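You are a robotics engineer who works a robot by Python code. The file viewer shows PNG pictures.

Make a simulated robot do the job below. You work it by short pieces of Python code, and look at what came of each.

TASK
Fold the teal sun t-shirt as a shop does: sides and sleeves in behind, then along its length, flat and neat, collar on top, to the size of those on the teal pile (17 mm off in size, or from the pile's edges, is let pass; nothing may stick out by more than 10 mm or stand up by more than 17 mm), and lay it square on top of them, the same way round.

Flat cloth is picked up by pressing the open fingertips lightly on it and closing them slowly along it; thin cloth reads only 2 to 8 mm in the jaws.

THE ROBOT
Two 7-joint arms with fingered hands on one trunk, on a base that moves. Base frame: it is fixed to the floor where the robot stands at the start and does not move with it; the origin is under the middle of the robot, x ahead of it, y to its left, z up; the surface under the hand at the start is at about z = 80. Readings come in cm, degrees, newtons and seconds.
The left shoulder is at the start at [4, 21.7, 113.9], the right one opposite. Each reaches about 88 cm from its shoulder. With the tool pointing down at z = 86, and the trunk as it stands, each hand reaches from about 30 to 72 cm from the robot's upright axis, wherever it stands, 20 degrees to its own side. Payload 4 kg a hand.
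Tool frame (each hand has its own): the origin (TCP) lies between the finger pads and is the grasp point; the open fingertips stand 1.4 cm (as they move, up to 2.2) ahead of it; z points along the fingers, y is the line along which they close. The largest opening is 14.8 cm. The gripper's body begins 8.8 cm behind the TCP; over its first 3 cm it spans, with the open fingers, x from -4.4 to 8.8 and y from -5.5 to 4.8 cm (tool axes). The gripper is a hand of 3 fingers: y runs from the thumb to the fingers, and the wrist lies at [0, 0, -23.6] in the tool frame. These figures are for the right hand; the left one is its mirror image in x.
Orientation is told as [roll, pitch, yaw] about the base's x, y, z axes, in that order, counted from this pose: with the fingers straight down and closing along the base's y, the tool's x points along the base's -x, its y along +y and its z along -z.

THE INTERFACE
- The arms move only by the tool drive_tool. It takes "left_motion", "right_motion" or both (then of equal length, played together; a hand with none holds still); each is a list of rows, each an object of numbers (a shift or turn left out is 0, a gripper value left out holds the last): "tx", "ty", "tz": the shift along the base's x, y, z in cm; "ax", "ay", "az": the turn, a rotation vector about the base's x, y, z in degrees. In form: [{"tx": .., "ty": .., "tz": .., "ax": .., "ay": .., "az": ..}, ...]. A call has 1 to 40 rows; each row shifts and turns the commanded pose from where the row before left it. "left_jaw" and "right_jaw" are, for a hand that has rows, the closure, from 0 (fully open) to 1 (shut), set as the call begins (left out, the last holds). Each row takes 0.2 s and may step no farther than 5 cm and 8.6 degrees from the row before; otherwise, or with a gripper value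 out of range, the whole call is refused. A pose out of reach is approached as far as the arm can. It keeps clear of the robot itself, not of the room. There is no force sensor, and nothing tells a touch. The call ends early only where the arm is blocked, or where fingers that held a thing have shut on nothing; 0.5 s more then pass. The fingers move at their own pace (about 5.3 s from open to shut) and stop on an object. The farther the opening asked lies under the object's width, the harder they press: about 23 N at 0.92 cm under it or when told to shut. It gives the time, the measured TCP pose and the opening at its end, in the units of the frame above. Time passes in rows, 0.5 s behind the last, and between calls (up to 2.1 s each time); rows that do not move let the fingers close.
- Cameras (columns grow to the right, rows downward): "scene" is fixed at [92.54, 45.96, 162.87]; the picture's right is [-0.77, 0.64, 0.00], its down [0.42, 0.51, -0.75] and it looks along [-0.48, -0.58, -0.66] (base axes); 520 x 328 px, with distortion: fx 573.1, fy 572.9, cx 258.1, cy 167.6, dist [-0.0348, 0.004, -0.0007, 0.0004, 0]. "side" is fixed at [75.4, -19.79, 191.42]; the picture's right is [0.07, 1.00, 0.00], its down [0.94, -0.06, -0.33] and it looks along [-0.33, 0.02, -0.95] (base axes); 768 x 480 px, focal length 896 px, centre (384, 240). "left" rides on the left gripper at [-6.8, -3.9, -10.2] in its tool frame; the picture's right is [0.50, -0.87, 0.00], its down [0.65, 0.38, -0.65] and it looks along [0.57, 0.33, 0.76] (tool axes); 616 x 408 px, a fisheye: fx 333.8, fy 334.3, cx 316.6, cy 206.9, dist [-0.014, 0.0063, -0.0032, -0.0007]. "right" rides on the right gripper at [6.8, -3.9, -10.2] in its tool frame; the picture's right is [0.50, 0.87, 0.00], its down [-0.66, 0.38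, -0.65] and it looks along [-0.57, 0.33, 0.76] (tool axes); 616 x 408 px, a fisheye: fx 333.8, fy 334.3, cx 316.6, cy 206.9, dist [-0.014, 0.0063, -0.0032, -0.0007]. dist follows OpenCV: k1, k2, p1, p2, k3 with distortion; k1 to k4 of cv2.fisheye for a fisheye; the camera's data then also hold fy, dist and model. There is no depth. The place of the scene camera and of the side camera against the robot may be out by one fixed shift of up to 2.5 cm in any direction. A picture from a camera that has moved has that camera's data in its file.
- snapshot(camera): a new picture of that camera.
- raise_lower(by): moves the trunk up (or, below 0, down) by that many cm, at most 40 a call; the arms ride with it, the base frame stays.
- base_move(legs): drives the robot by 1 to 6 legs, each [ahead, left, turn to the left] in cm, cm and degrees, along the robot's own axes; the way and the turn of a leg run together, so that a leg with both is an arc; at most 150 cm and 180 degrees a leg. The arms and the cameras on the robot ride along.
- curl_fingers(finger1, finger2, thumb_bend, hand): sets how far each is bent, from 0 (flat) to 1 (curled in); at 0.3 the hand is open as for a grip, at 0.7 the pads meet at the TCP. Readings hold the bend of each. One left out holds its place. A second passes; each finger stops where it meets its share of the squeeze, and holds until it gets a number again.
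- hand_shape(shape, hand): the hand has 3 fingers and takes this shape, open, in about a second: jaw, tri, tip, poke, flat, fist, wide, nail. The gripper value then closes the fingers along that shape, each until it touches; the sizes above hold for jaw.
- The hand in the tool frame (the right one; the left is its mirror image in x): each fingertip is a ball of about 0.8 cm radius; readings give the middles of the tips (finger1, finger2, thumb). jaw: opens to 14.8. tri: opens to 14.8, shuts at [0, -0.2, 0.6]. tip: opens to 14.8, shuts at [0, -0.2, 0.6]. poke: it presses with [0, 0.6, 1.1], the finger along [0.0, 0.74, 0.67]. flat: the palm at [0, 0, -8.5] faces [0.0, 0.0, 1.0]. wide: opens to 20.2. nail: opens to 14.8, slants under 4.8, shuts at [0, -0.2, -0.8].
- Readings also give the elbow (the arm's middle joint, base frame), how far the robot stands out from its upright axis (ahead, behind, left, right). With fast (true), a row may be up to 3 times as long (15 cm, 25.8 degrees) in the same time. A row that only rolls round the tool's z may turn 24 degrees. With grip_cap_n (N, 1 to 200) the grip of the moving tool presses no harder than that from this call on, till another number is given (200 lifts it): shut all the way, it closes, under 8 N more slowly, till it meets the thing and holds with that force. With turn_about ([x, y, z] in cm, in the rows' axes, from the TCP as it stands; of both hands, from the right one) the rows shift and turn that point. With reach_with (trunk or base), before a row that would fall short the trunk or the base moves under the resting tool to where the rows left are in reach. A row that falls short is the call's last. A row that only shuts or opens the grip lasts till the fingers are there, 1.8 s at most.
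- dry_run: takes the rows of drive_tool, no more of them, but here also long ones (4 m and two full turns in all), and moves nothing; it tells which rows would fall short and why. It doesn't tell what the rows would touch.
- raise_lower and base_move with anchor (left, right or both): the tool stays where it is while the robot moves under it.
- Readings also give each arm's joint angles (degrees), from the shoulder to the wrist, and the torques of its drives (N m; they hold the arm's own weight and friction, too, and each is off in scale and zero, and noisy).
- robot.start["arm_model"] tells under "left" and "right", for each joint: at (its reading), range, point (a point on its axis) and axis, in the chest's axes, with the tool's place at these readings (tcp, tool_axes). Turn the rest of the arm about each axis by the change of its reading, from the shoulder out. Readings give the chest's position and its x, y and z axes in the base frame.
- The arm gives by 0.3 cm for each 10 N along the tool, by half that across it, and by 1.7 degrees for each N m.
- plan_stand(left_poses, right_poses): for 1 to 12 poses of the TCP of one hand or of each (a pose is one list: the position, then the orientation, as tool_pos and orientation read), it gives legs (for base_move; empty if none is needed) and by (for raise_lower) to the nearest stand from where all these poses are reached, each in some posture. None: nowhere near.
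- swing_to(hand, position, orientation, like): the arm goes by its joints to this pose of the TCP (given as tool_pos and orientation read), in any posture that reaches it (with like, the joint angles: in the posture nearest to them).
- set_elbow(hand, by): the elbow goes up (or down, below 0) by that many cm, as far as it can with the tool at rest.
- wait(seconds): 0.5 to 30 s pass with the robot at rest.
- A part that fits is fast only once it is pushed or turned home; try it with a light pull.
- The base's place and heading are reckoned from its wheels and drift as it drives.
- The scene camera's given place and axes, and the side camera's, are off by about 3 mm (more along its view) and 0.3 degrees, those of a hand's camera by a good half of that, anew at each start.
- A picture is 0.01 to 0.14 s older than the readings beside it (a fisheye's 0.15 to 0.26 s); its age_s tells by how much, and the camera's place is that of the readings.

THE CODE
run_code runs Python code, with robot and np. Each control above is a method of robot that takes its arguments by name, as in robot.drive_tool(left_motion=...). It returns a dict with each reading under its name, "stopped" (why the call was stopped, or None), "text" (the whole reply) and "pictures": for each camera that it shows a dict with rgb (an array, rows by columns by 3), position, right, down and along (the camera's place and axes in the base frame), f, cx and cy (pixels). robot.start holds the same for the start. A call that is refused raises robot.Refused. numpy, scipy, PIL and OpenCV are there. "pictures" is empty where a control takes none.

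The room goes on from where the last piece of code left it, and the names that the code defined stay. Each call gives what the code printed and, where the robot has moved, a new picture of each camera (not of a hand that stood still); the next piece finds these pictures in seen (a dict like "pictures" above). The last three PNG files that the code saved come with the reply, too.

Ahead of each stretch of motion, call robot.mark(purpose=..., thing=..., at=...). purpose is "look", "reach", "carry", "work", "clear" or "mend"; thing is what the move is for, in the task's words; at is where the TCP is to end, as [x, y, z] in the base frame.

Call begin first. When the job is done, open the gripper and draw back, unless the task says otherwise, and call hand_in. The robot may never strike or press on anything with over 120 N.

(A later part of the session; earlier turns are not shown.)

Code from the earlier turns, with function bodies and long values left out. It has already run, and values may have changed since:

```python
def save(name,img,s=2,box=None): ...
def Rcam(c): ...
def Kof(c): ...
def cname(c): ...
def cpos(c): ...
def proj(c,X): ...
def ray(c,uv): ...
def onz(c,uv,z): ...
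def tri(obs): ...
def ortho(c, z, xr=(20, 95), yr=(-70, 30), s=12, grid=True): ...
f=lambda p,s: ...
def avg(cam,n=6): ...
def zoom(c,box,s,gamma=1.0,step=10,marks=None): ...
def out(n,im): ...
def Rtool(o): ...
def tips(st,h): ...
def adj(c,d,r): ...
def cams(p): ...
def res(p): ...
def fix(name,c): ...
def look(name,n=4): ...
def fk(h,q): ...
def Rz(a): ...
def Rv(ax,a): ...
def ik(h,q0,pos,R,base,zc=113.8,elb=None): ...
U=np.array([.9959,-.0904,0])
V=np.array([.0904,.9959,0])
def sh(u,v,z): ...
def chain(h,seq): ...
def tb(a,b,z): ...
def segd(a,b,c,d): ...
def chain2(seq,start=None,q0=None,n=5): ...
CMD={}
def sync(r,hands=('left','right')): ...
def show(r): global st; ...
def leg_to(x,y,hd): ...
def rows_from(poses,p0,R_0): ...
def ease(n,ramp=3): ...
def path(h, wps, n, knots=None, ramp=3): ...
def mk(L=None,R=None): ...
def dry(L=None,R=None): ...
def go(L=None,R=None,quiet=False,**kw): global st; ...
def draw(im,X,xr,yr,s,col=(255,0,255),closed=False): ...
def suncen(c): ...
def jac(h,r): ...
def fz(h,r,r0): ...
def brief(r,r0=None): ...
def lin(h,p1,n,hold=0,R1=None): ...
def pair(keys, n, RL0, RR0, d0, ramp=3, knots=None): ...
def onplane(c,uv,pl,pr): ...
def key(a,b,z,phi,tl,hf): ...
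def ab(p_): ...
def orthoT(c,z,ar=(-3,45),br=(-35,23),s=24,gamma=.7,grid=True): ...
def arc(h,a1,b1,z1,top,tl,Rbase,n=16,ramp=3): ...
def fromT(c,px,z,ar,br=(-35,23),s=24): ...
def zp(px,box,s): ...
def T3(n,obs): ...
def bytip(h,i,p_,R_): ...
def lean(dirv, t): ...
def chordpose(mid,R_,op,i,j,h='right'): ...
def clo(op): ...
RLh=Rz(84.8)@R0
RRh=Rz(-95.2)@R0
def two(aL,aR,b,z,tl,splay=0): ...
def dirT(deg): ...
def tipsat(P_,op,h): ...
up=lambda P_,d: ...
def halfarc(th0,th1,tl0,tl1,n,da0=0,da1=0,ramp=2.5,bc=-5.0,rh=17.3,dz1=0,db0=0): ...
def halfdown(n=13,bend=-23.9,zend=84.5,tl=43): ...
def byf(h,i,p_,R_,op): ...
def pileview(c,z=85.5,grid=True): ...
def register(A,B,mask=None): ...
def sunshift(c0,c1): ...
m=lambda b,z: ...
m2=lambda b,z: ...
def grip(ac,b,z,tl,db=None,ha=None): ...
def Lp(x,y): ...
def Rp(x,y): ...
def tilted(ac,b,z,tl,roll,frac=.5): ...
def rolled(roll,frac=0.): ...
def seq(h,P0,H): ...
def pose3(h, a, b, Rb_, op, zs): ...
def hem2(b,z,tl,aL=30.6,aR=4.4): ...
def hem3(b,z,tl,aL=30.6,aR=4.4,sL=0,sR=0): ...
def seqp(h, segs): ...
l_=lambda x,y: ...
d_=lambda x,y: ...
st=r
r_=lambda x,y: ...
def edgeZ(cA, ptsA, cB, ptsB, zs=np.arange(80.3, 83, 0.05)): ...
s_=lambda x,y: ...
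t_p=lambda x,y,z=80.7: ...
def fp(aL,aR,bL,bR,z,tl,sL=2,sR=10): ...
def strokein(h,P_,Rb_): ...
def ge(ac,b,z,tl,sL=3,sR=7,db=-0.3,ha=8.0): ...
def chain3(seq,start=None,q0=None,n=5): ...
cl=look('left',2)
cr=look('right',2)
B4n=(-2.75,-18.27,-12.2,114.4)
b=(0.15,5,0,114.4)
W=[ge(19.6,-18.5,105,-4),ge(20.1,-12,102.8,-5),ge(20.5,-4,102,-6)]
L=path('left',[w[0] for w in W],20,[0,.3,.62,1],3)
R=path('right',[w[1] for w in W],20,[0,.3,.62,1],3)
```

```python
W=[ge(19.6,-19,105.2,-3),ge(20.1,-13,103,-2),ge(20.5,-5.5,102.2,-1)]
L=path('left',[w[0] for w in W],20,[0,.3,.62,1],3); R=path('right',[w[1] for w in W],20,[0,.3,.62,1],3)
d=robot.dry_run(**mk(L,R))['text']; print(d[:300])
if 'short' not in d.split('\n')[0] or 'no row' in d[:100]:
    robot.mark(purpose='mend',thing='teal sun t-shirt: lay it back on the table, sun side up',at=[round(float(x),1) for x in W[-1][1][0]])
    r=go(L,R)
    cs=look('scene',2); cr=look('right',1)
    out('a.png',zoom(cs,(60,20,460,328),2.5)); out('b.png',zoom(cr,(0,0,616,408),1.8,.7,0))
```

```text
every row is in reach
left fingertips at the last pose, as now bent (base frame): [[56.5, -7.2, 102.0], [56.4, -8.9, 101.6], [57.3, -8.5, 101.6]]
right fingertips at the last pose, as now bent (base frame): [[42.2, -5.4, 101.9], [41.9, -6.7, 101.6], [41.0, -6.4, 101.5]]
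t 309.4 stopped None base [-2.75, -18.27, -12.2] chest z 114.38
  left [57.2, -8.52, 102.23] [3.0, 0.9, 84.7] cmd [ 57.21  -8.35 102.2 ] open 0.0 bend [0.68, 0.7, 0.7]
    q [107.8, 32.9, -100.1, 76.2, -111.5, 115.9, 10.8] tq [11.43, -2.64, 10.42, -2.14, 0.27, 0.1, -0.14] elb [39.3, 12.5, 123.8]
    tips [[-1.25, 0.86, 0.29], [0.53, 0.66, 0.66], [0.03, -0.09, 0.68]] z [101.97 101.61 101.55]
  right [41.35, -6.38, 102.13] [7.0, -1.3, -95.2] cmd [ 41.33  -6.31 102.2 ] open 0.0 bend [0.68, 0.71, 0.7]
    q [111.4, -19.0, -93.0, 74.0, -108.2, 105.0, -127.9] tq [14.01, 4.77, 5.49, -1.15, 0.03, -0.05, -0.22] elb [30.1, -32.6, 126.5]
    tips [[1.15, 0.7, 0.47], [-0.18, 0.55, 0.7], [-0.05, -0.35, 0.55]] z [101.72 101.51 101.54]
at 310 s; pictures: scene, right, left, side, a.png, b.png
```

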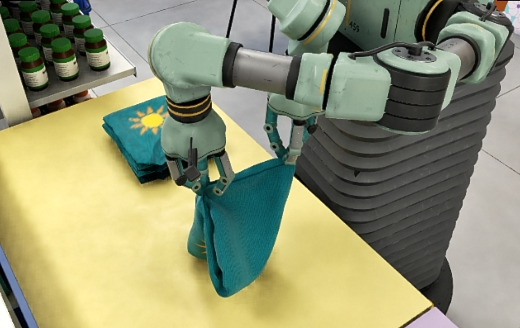

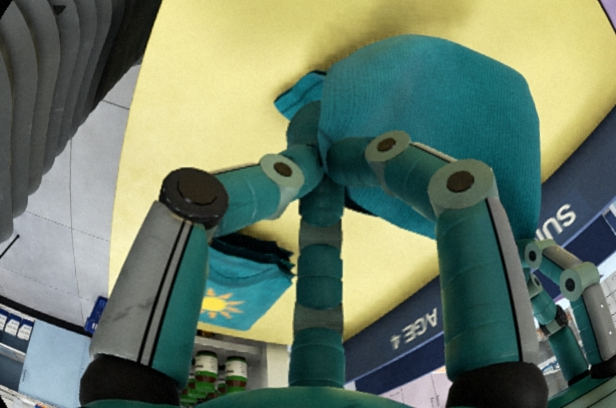

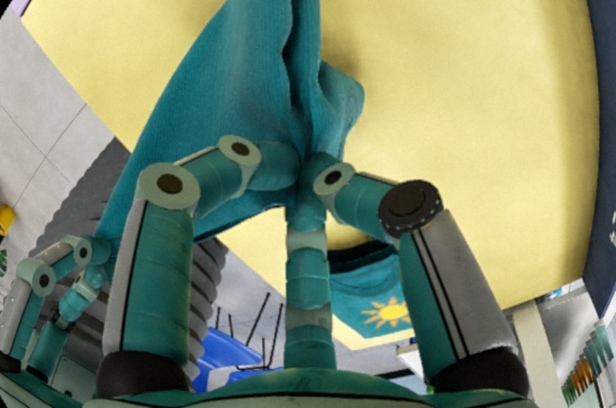

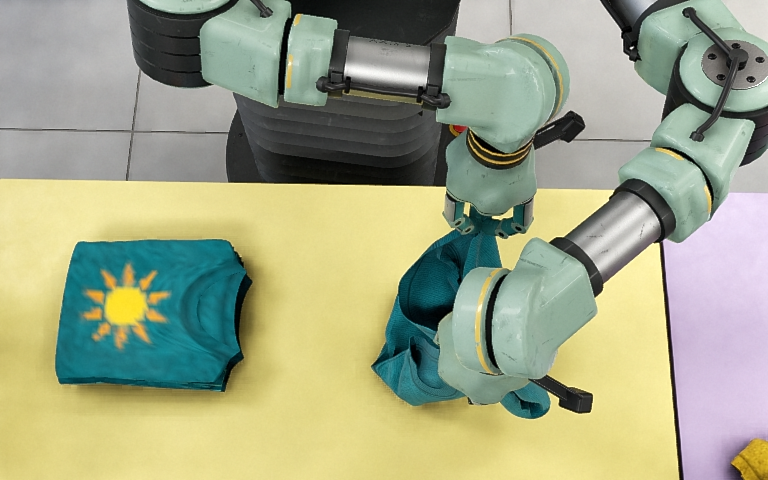

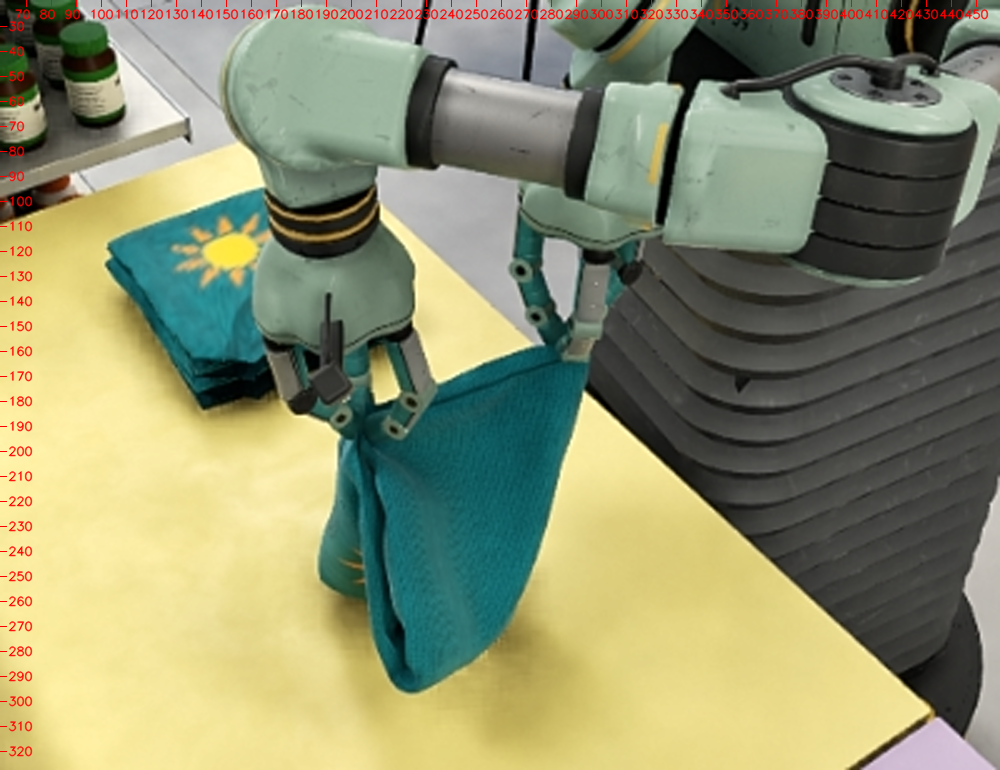

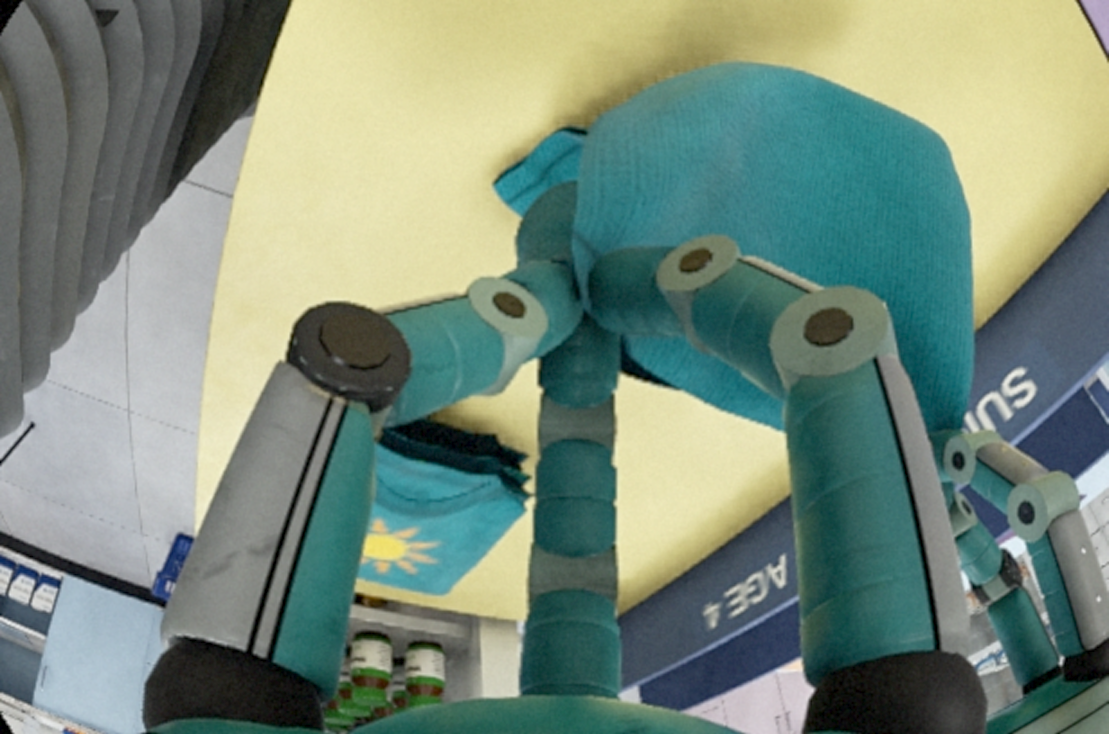

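```python
leg=leg_to(0.1,4.2,-1); print(leg)
r=robot.base_move(legs=[leg],anchor='both'); show(r)
cd=look('side',3); cs=look('scene',2)
out('a.png',zoom(cd,(340,180,620,440),4,.7))
```

```text
[0.25, 22.68, 11.2]
t 314.5 stopped None base [-0.19, 1.09, -2.6] chest z 114.32
  left [57.3, -9.13, 102.23] [2.7, 1.1, 84.5] cmd [ 57.21  -8.35 102.2 ] open 0.0 bend [0.68, 0.7, 0.7]
    q [105.1, -10.7, -99.0, 39.2, -108.1, 116.8, 7.5] tq [12.03, 2.25, 7.2, -2.21, 0.28, 0.03, -0.16] elb [38.6, 11.4, 123.2]
    tips [[-1.25, 0.86, 0.29], [0.53, 0.66, 0.66], [0.03, -0.09, 0.68]] z [101.96 101.61 101.55]
  right [41.36, -6.95, 102.22] [7.3, -1.0, -95.6] cmd [ 41.33  -6.31 102.2 ] open 0.0 bend [0.68, 0.71, 0.7]
    q [111.9, 23.4, -94.1, 116.8, -110.7, 105.3, -117.8] tq [14.76, 0.37, 5.71, -1.5, 0.13, -0.01, -0.24] elb [34.6, -33.8, 127.1]
    tips [[1.15, 0.7, 0.47], [-0.18, 0.55, 0.7], [-0.05, -0.35, 0.55]] z [101.82 101.6  101.63]
at 315 s; pictures: scene, right, left, side, a.png
```

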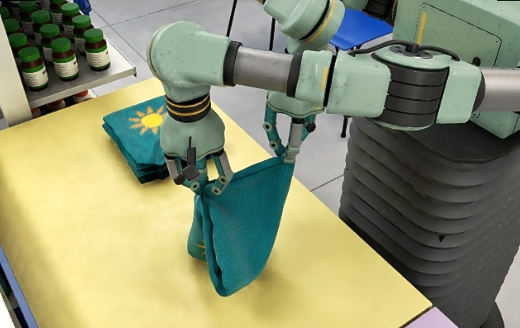

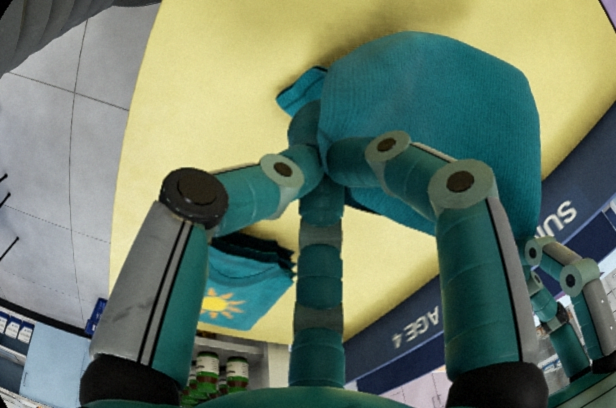

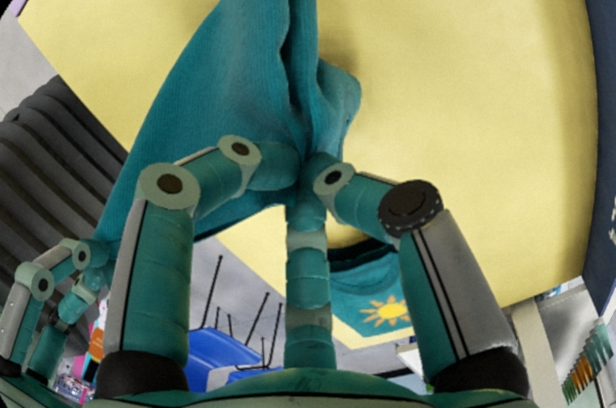

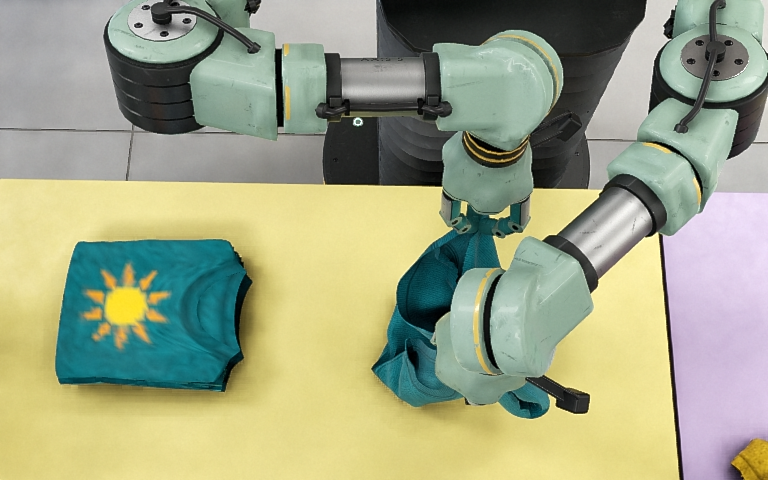

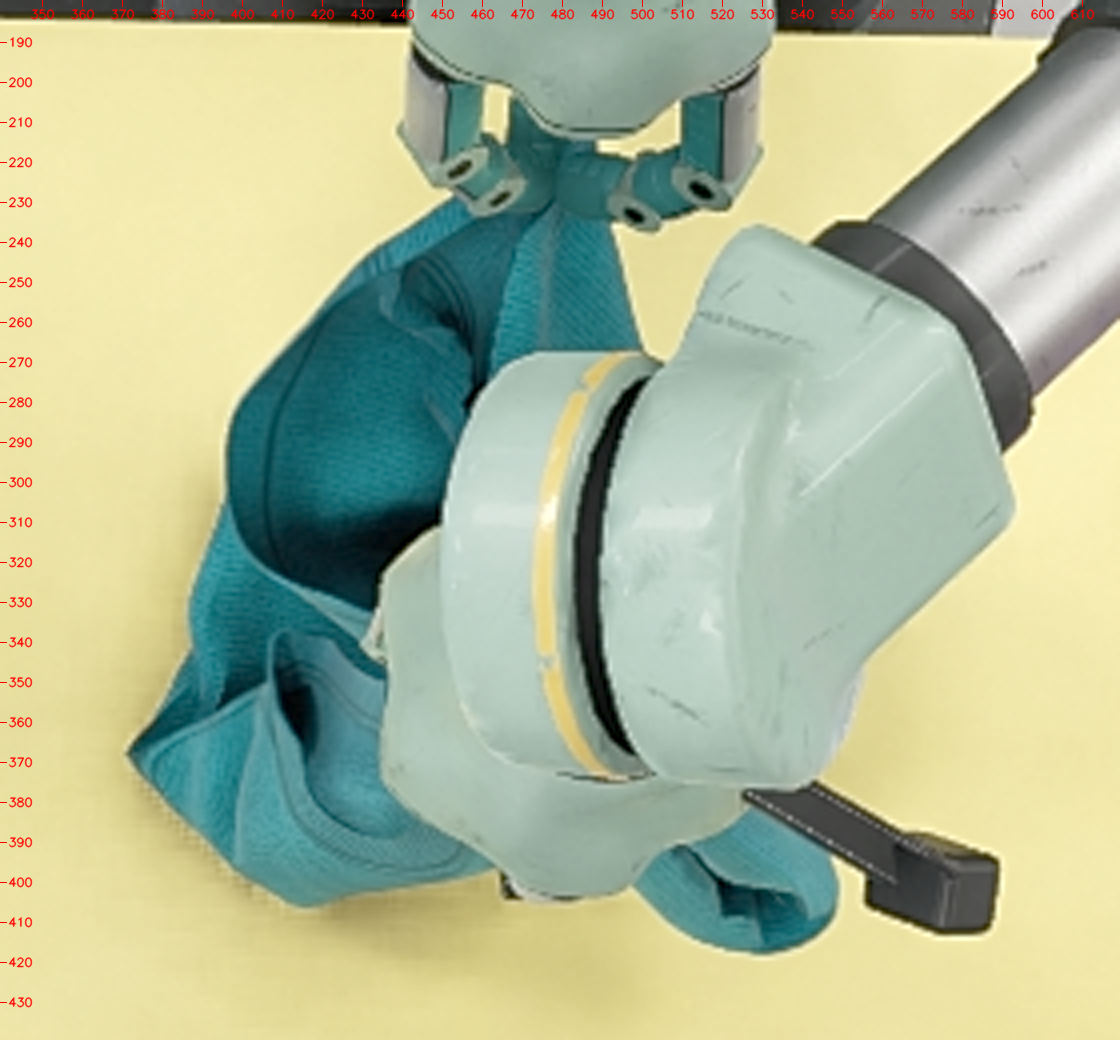

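```python
print(r['text'][:400])
sync(r)
for bend,tl in [(16,-25),(16,-18),(15,-20),(16,-12)]:
    W=[ge(20.8,4,96.8,tl*.4),ge(21,bend-4.5,90.3,tl*.75),ge(21,bend,84.0,tl)]
    L=path('left',[w[0] for w in W],26,[0,.38,.72,1],3); R=path('right',[w[1] for w in W],26,[0,.38,.72,1],3)
    print(bend,tl,robot.dry_run(**mk(L,R))['text'][:420],'\n')
```

```text
time: 314.5
left_tool_pos: [57.3, -9.13, 102.23]
left_orientation: [2.7, 1.1, 84.5]
left_opening: 0.0
left_shape: jaw
left_bend: [0.68, 0.7, 0.7]
left_fingertips: [[-1.25, 0.86, 0.29], [0.53, 0.66, 0.66], [0.03, -0.09, 0.68]]
left_joint angles: [105.1, -10.7, -99.0, 39.2, -108.1, 116.8, 7.5]
left_joint torques: [12.03, 2.25, 7.2, -2.21, 0.28, 0.03, -0.16]
left_elbow: [38.6, 11.4, 123.2]
right_tool
16 -25 right hand would fall short: row 22, 23, 24, 25 (row 22: joint 2 at its end (1 is at the shoulder); short by 0.5 cm and 0.0 degrees; no clear posture reaches the last pose from here; it does with the base 7.1 cm ahead and 7.1 to the left; it does with the tool turned by [15.0, -1.0, 2.0] degrees about the base axes; with reach_with the robot looks for a place from which the rows are in reach)
left fingertips at the l 

16 -18 every row is in reach
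left fingertips at the last pose, as now bent (base frame): [[58.9, 14.4, 83.3], [58.8, 12.7, 83.5], [59.7, 13.1, 83.4]]
right fingertips at the last pose, as now bent (base frame): [[44.6, 16.1, 83.4], [44.3, 14.8, 83.5], [43.4, 15.1, 83.4]] 

15 -20 every row is in reach
left fingertips at the last pose, as now bent (base frame): [[58.8, 13.4, 83.3], [58.7, 11.7, 83.5], [59.5, 12.1, 83.4]]
right fingertips at the last pose, as now bent (base frame): [[44.5, 15.1, 83.3], [44.2, 13.8, 83.5], [43.3, 14.0, 83.4]] 

16 -12 every row is in reach
left fingertips at the last pose, as now bent (base frame): [[58.9, 14.5, 83.4], [58.8, 12.7, 83.4], [59.7, 13.2, 83.4]]
right fingertips at the last pose, as now bent (base frame): [[44.6, 16.2, 83.5], [44.3, 14.8, 83.4], [43.5, 15.1, 83.4]]
at 316 s; pictures: scene, side
```

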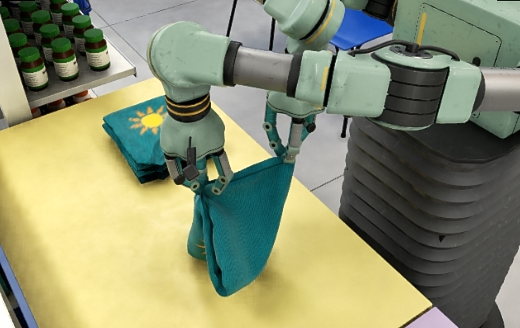

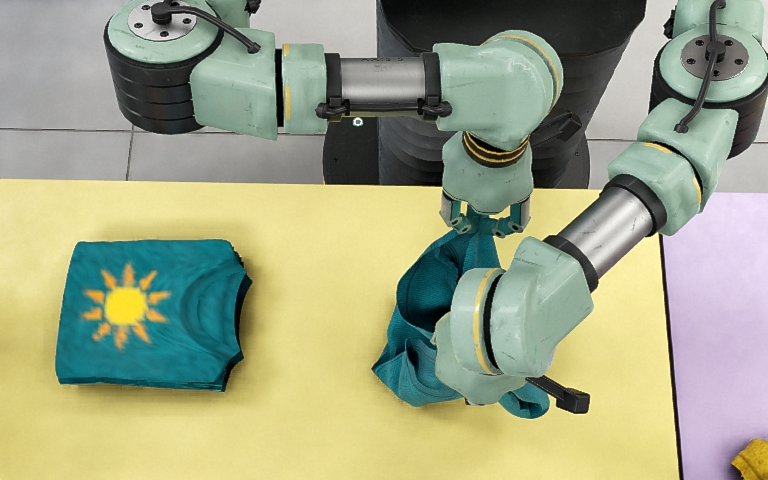

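```python
tl=-20;bend=15
W=[ge(20.8,3.5,96.8,tl*.4),ge(21,bend-4.5,90.3,tl*.75),ge(21,bend,83.8,tl)]
L=path('left',[w[0] for w in W],26,[0,.38,.72,1],3); R=path('right',[w[1] for w in W],26,[0,.38,.72,1],3)
robot.mark(purpose='mend',thing='teal sun t-shirt: lay it back on the table, sun side up',at=[round(float(x),1) for x in W[-1][1][0]])
r=go(L,R)
cd=look('side',3); cs=look('scene',3)
out('a.png',zoom(cd,(380,200,700,460),3.6,.7)); out('b.png',zoom(cs,(170,130,420,328),4,.7))
```

```text
t 321.3 stopped None base [-0.19, 1.08, -2.6] chest z 114.4
  left [59.47, 12.27, 83.78] [3.0, 20.0, 84.6] cmd [59.56 12.02 83.8 ] open 0.0 bend [0.68, 0.7, 0.7]
    q [81.0, 29.1, -88.5, 68.4, -104.5, 89.6, 6.4] tq [11.67, 0.4, 10.11, 0.26, 0.4, -0.04, -0.2] elb [38.4, 36.3, 109.3]
    tips [[-1.25, 0.86, 0.29], [0.53, 0.66, 0.66], [0.03, -0.09, 0.68]] z [83.12 83.37 83.15]
  right [43.68, 14.2, 83.78] [7.1, -20.1, -95.2] cmd [43.68 14.06 83.8 ] open 0.0 bend [0.68, 0.71, 0.7]
    q [80.2, -23.2, -94.6, 63.5, -154.5, 133.1, -141.0] tq [14.51, -2.4, 5.02, 1.29, 0.04, 0.05, -0.2] elb [35.5, -5.0, 108.7]
    tips [[1.15, 0.7, 0.47], [-0.18, 0.55, 0.7], [-0.05, -0.35, 0.55]] z [83.03 83.25 83.24]
at 322 s; pictures: scene, right, left, side, a.png, b.png
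```

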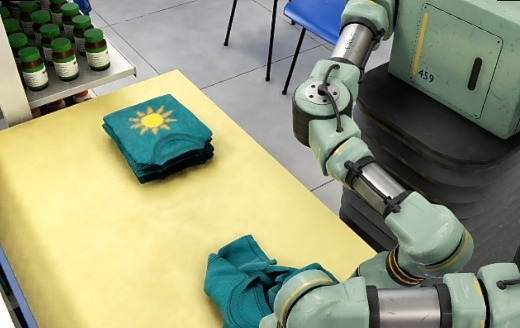

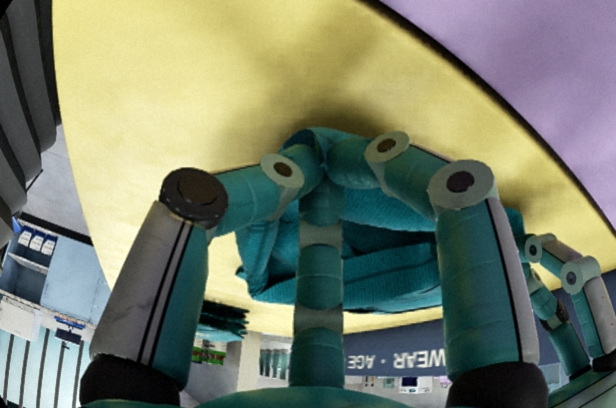

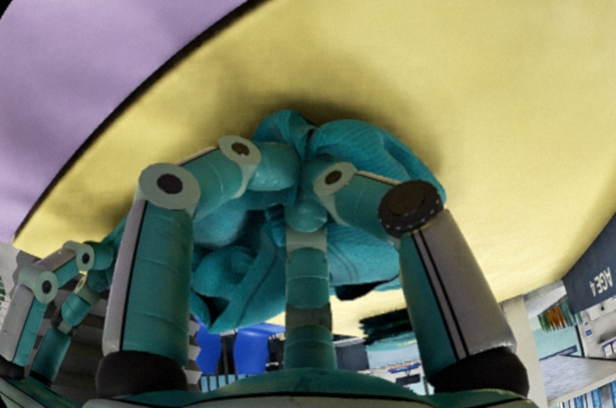

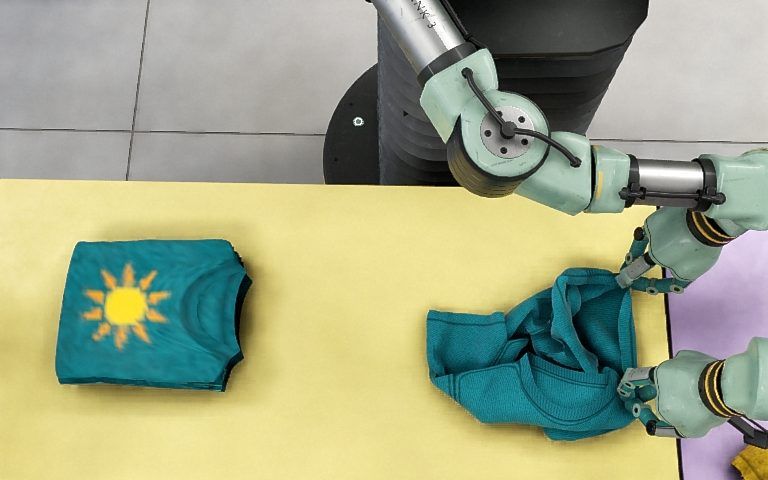

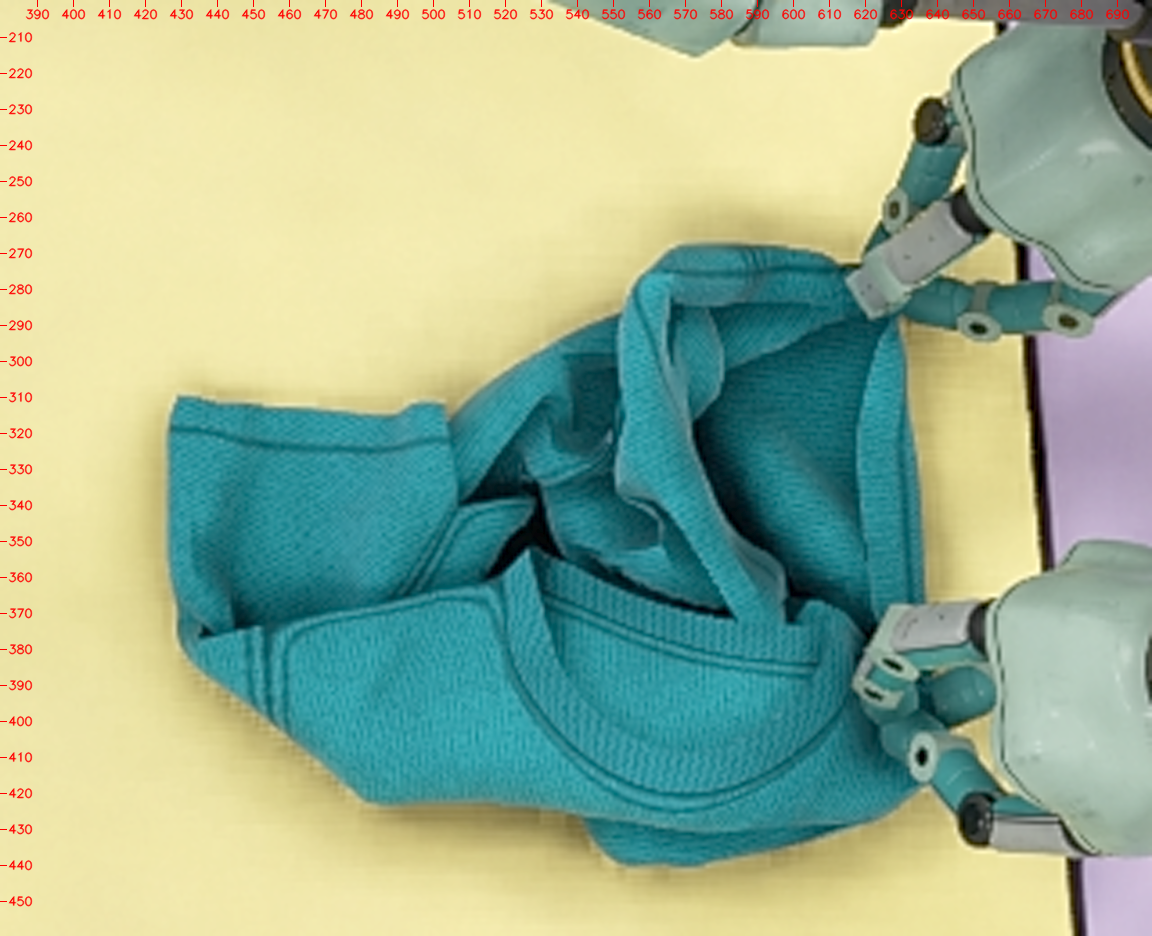

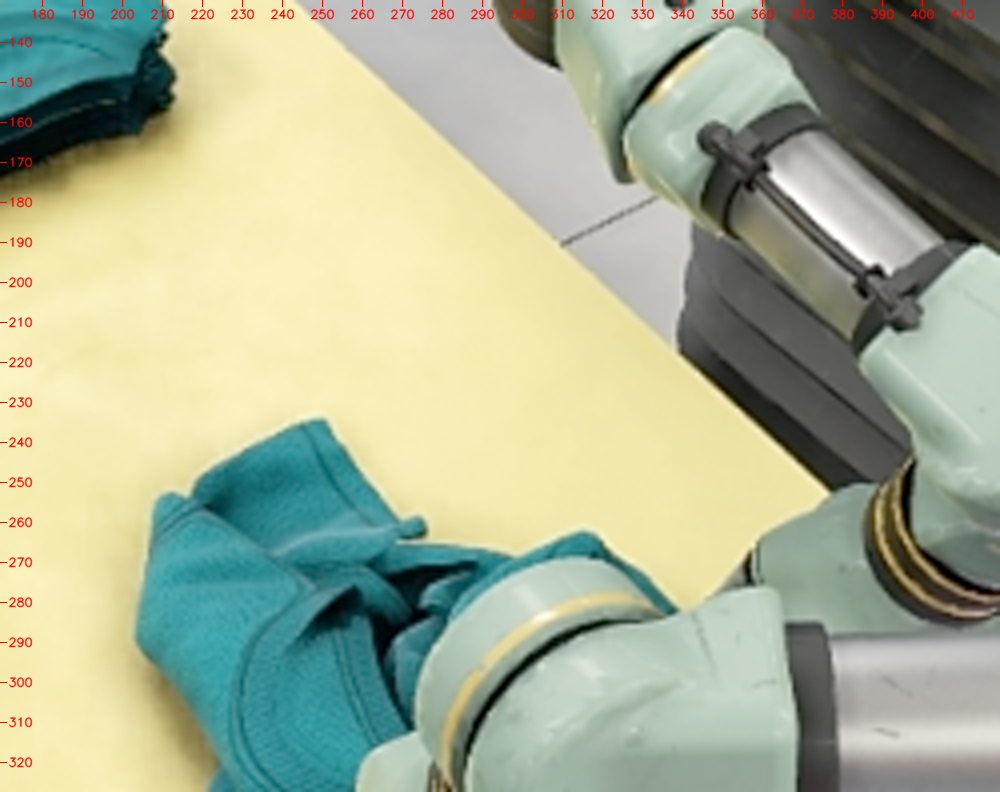

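```python
print(st['trunk travel left (down, up)'])
for nm,uv,z in [('near sh tip',(455,377),82),('near neck',(515,366),82.5),('far neck',(610,370),84),('cuff top',(428,311),80.5),('cuff bot',(503,313),81),('edge',(485,421),81)]:
    print(nm,ab(onz(cd,uv,z)).round(1))
PL=CMD['left'];PR=CMD['right']
L=lin('left',PL[0]+[0,0,-.6],2,6); R=lin('right',PR[0]+[0,0,-.6],2,6)
robot.mark(purpose='mend',thing='teal sun t-shirt: let go of the rumpled shirt',at=[round(float(x),1) for x in R[-1][0]])
r=go(L,R,quiet=True,left_jaw=clo(4.5),right_jaw=clo(4.5)); brief(r)
WL=[(tb(29.2,15.6,87),lean(V,-17)@lean(-U,3)@RLh),(tb(29.5,17,94),lean(V,-12)@RLh)]
WR=[(tb(13,15.3,87.5),lean(V,-15)@lean(U,7)@RRh),(tb(13.5,7,94),lean(V,-5)@lean(U,5)@RRh),(tb(15,-10,96),lean(V,8)@lean(U,5)@RRh)]
L=path('left',WL,16,[0,.35,1],2.5); R=path('right',WR,16,[0,.22,.55,1],2.5)
print(robot.dry_run(**mk(L,R))['text'][:300])
```

```text
[-31.4, 19.1]
near sh tip [25.9 -6.3 82. ]
near neck [24.5  1.1 82.5]
far neck [25.  12.4 84. ]
cuff top [17.2 -9.5 80.5]
cuff bot [17.4 -0.  81. ]
edge [31.1 -2.5 81. ]
  left [59.48, 12.29, 83.18] cmd z 83.20 [3.0, 20.0, 84.6] open 3.81 tipz [0.55 0.53 0.44] F 
  right [43.68, 14.26, 83.19] cmd z 83.20 [7.2, -20.1, -95.2] open 4.62 tipz [0.54 0.61 0.58] F 
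every row is in reach
left fingertips at the last pose, as now bent (base frame): [[59.2, 16.5, 93.1], [58.7, 12.5, 93.9], [62.8, 14.2, 93.5]]
right fingertips at the last pose, as now bent (base frame): [[45.2, -8.6, 95.9], [44.8, -13.9, 95.1], [40.5, -10.8, 95.1]]
at 323 s; pictures: scene, right, left, side
```

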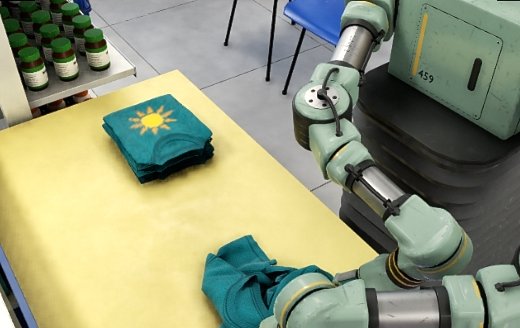

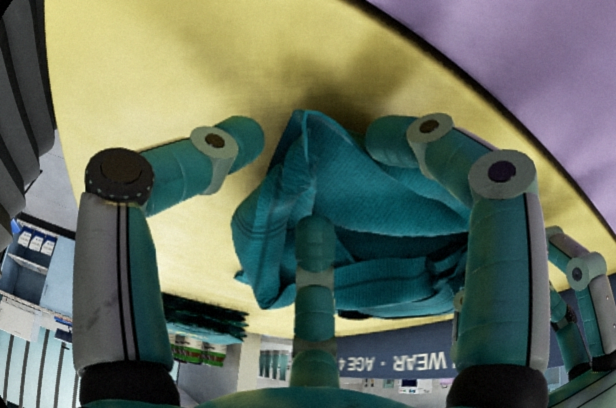

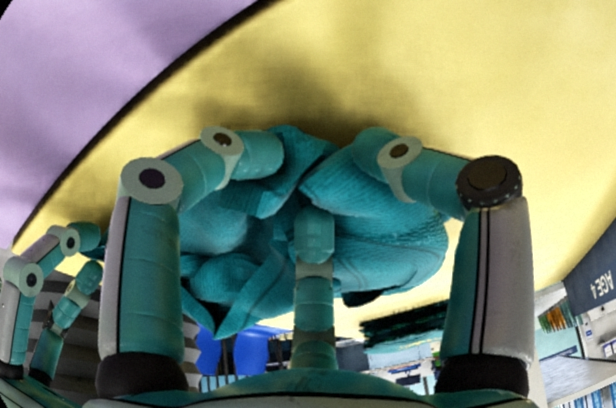

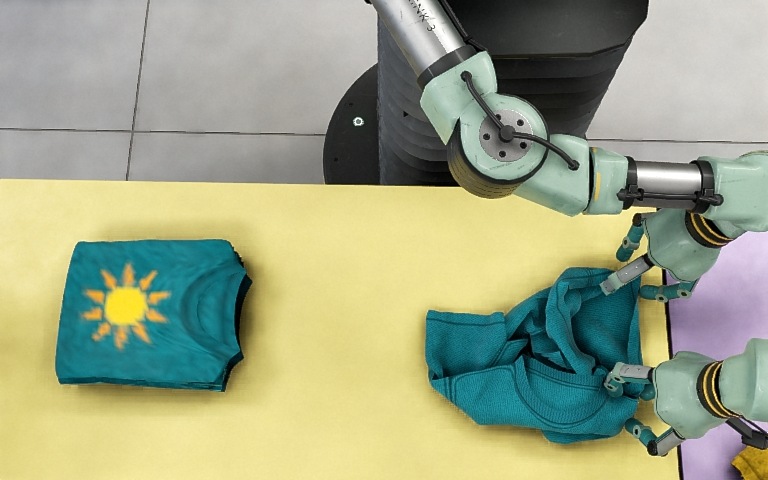

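```python
WR=[(tb(13,15.3,87.5),lean(V,-15)@lean(U,7)@RRh),(tb(14.5,5,94),lean(V,-5)@lean(U,5)@RRh),(tb(22,-13,94),lean(V,8)@lean(U,3)@RRh)]
WL=[(tb(29.2,15.8,87),lean(V,-17)@lean(-U,3)@RLh),(tb(29,19,93),lean(V,-14)@RLh)]
L=path('left',WL,18,[0,.35,1],2.5); R=path('right',WR,18,[0,.2,.52,1],2.5)
print(robot.dry_run(**mk(L,R))['text'][:100])
robot.mark(purpose='mend',thing='teal sun t-shirt: reach for its shoulders',at=[round(float(x),1) for x in R[-1][0]])
r=go(L,R)
cd=look('side',4); cs=look('scene',3); cl=look('left',2); cr=look('right',2)
out('a.png',zoom(cd,(410,250,670,460),4.5,.7)); out('b.png',zoom(cl,(100,0,616,408),2.2,.7,20)); out('c.png',zoom(cr,(100,0,616,408),2.2,.7,20))
```

```text
every row is in reach
left fingertips at the last pose, as now bent (base frame): [[58.8, 18.5, 92.0
t 328.1 stopped None base [-0.19, 1.08, -2.6] chest z 114.51
  left [59.89, 16.57, 92.98] [0.2, 14.1, 84.8] cmd [59.95 16.3  93.  ] open 4.28 bend [0.58, 0.58, 0.59]
    q [92.5, 33.9, -91.5, 74.3, -106.9, 98.3, 7.0] tq [11.39, -0.96, 10.36, -0.75, 0.47, 0.03, -0.23] elb [37.5, 39.0, 115.9]
    tips [[-2.55, 1.51, 0.56], [2.57, 1.42, 0.59], [0.11, -3.08, 0.58]] z [91.82 93.04 92.43]
  right [50.08, -14.79, 93.99] [3.0, 7.8, -95.1] cmd [ 50.08 -14.94  94.  ] open 4.62 bend [0.58, 0.58, 0.58]
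    q [85.1, 35.9, -77.1, 103.0, -128.8, 112.6, -147.6] tq [16.26, 0.17, 6.22, 0.58, 0.18, 0.0, -0.28] elb [33.3, -41.1, 112.6]
    tips [[2.6, 1.5, 0.54], [-2.71, 1.6, 0.61], [-0.1, -3.08, 0.58]] z [93.89 93.1  93.24]
at 328 s; pictures: scene, right, left, side, a.png, b.png, c.png
```

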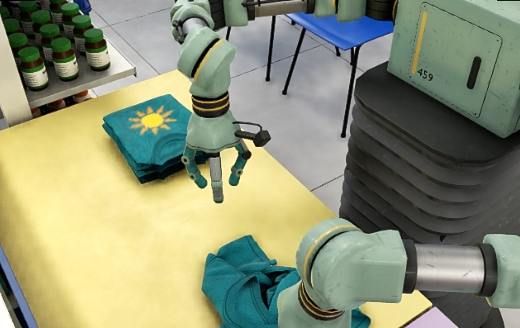

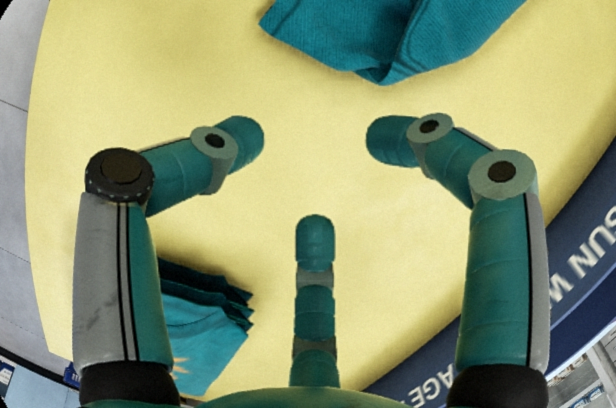

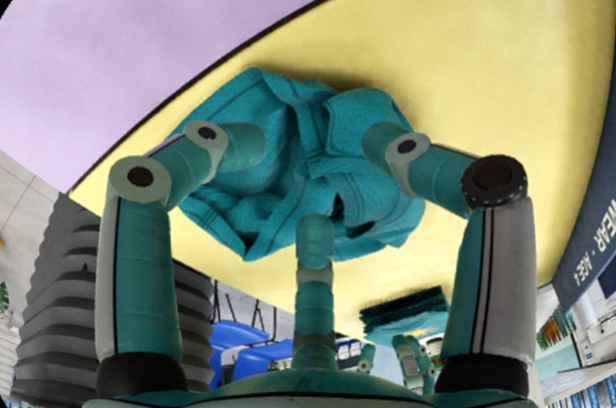

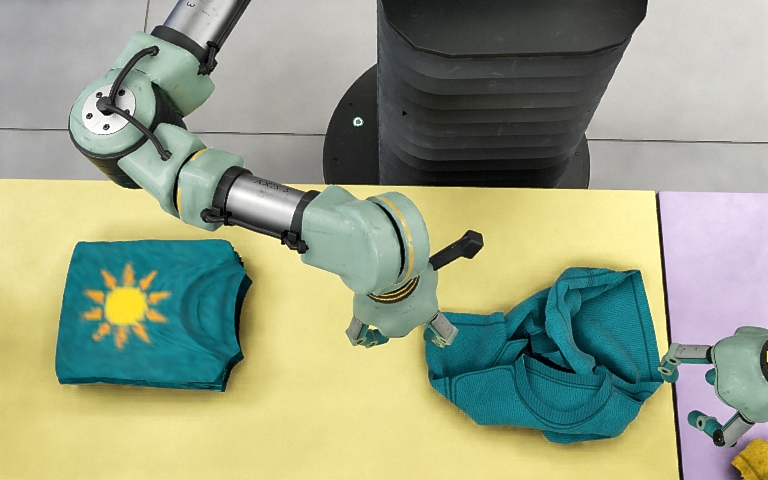

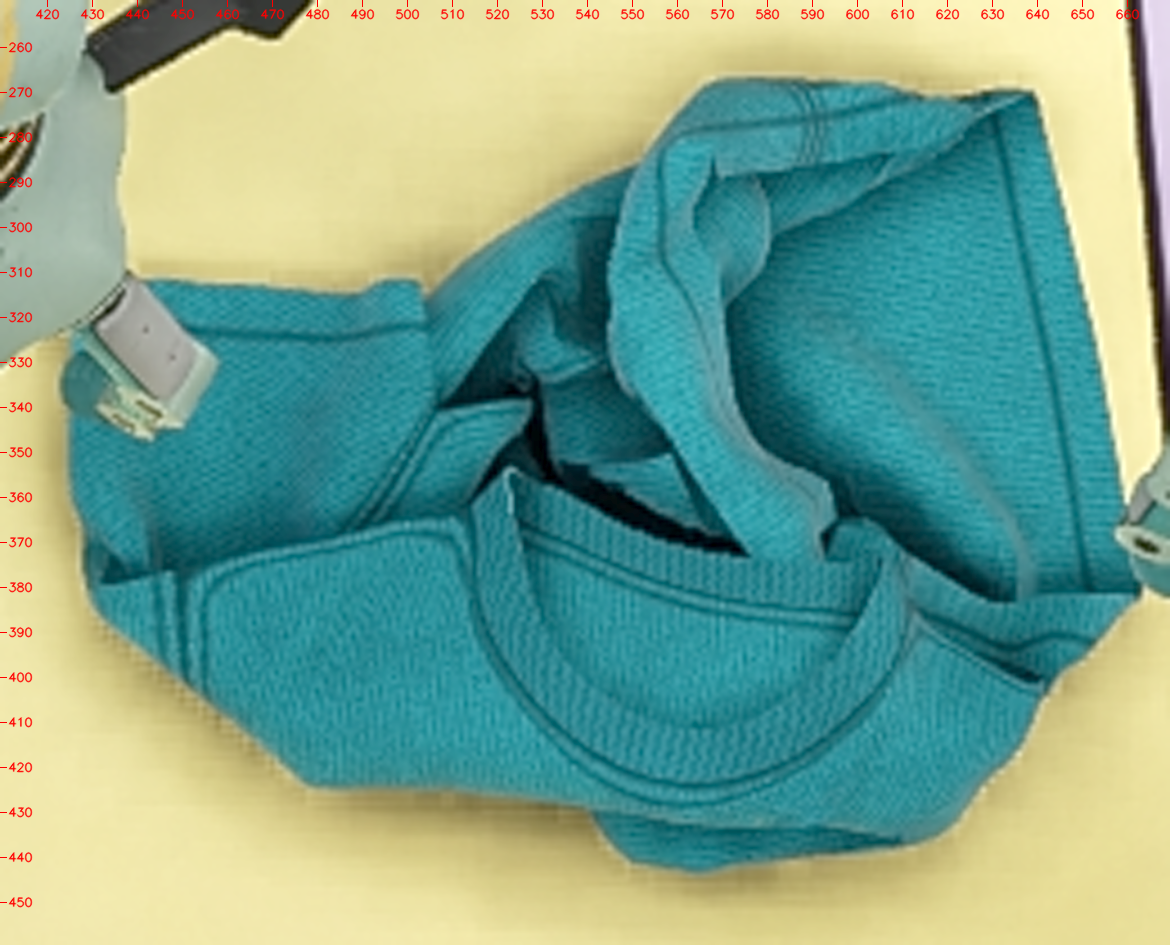

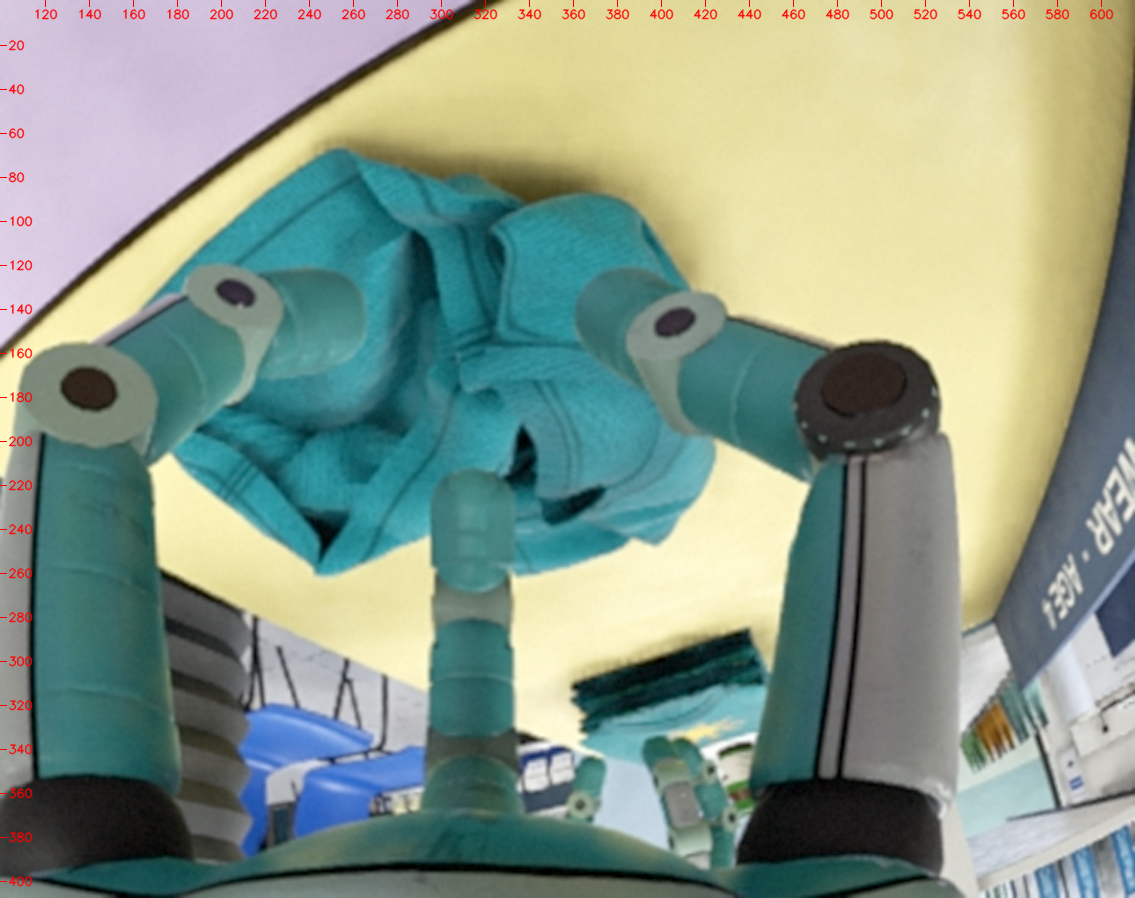

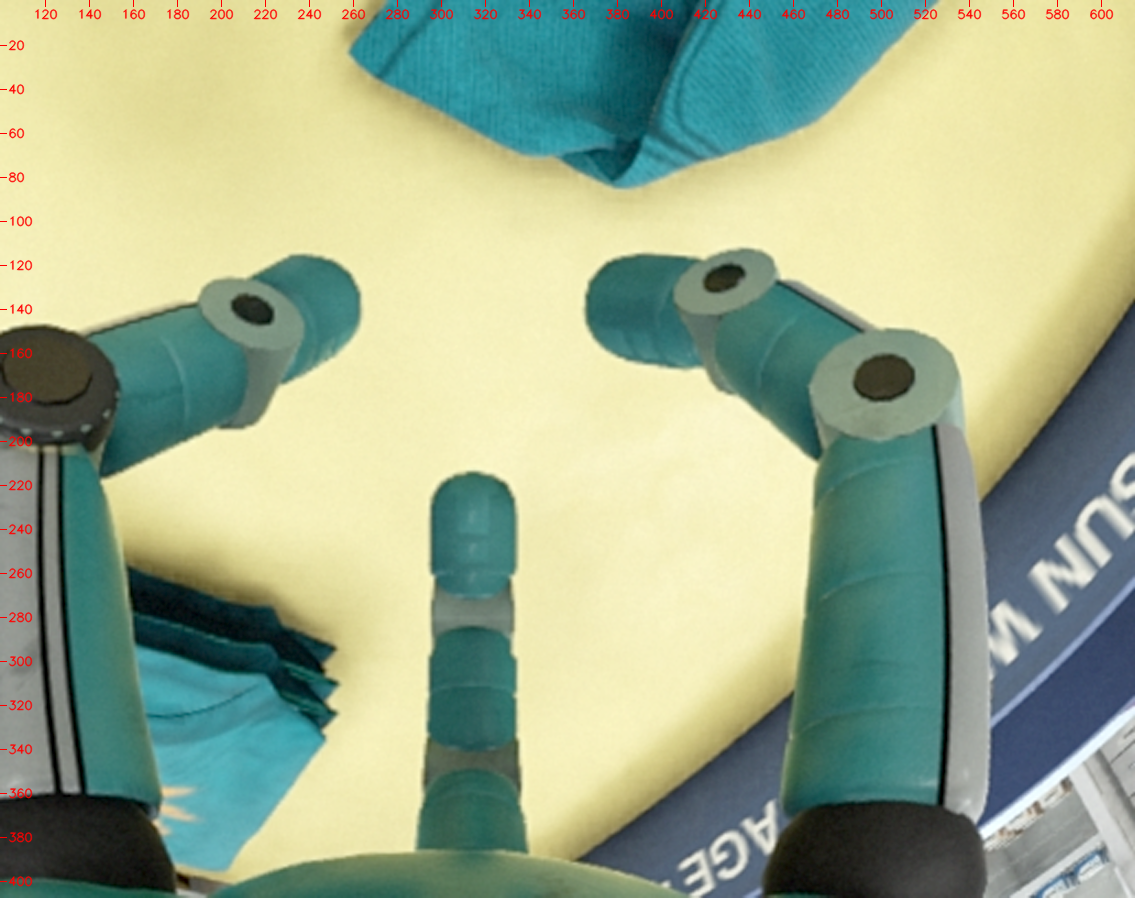

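```python
out('a.png',zoom(cs,(190,225,300,328),9,.7)); out('b.png',zoom(cr,(240,0,540,100),4,.6)); out('c.png',zoom(cl,(270,60,430,200),6,.7))
T3('far fold corner',[(cd,(641,402)),(cl,(324,105))])
T3('far neck seam',[(cd,(612,386)),(cl,(325,156))])
T3('hem corner',[(cd,(662,382)),(cl,(254,68))])
T3('cuff top',[(cd,(427,311)),(cr,(259,23))])
T3('sleeve fold',[(cd,(430,381)),(cr,(382,84))])
```

```text
far fold corner [28.86 15.84 84.01] [0.03, 0.03]
far neck seam [27.03 12.33 84.67] [0.06, 0.06]
hem corner [25.88 19.4  81.25] [0.01, 0.01]
cuff top [17.35 -9.56 80.62] [0.14, 0.14]
sleeve fold [26.65 -9.19 82.76] [0.19, 0.19]
at 328 s; pictures: a.png, b.png, c.png
```

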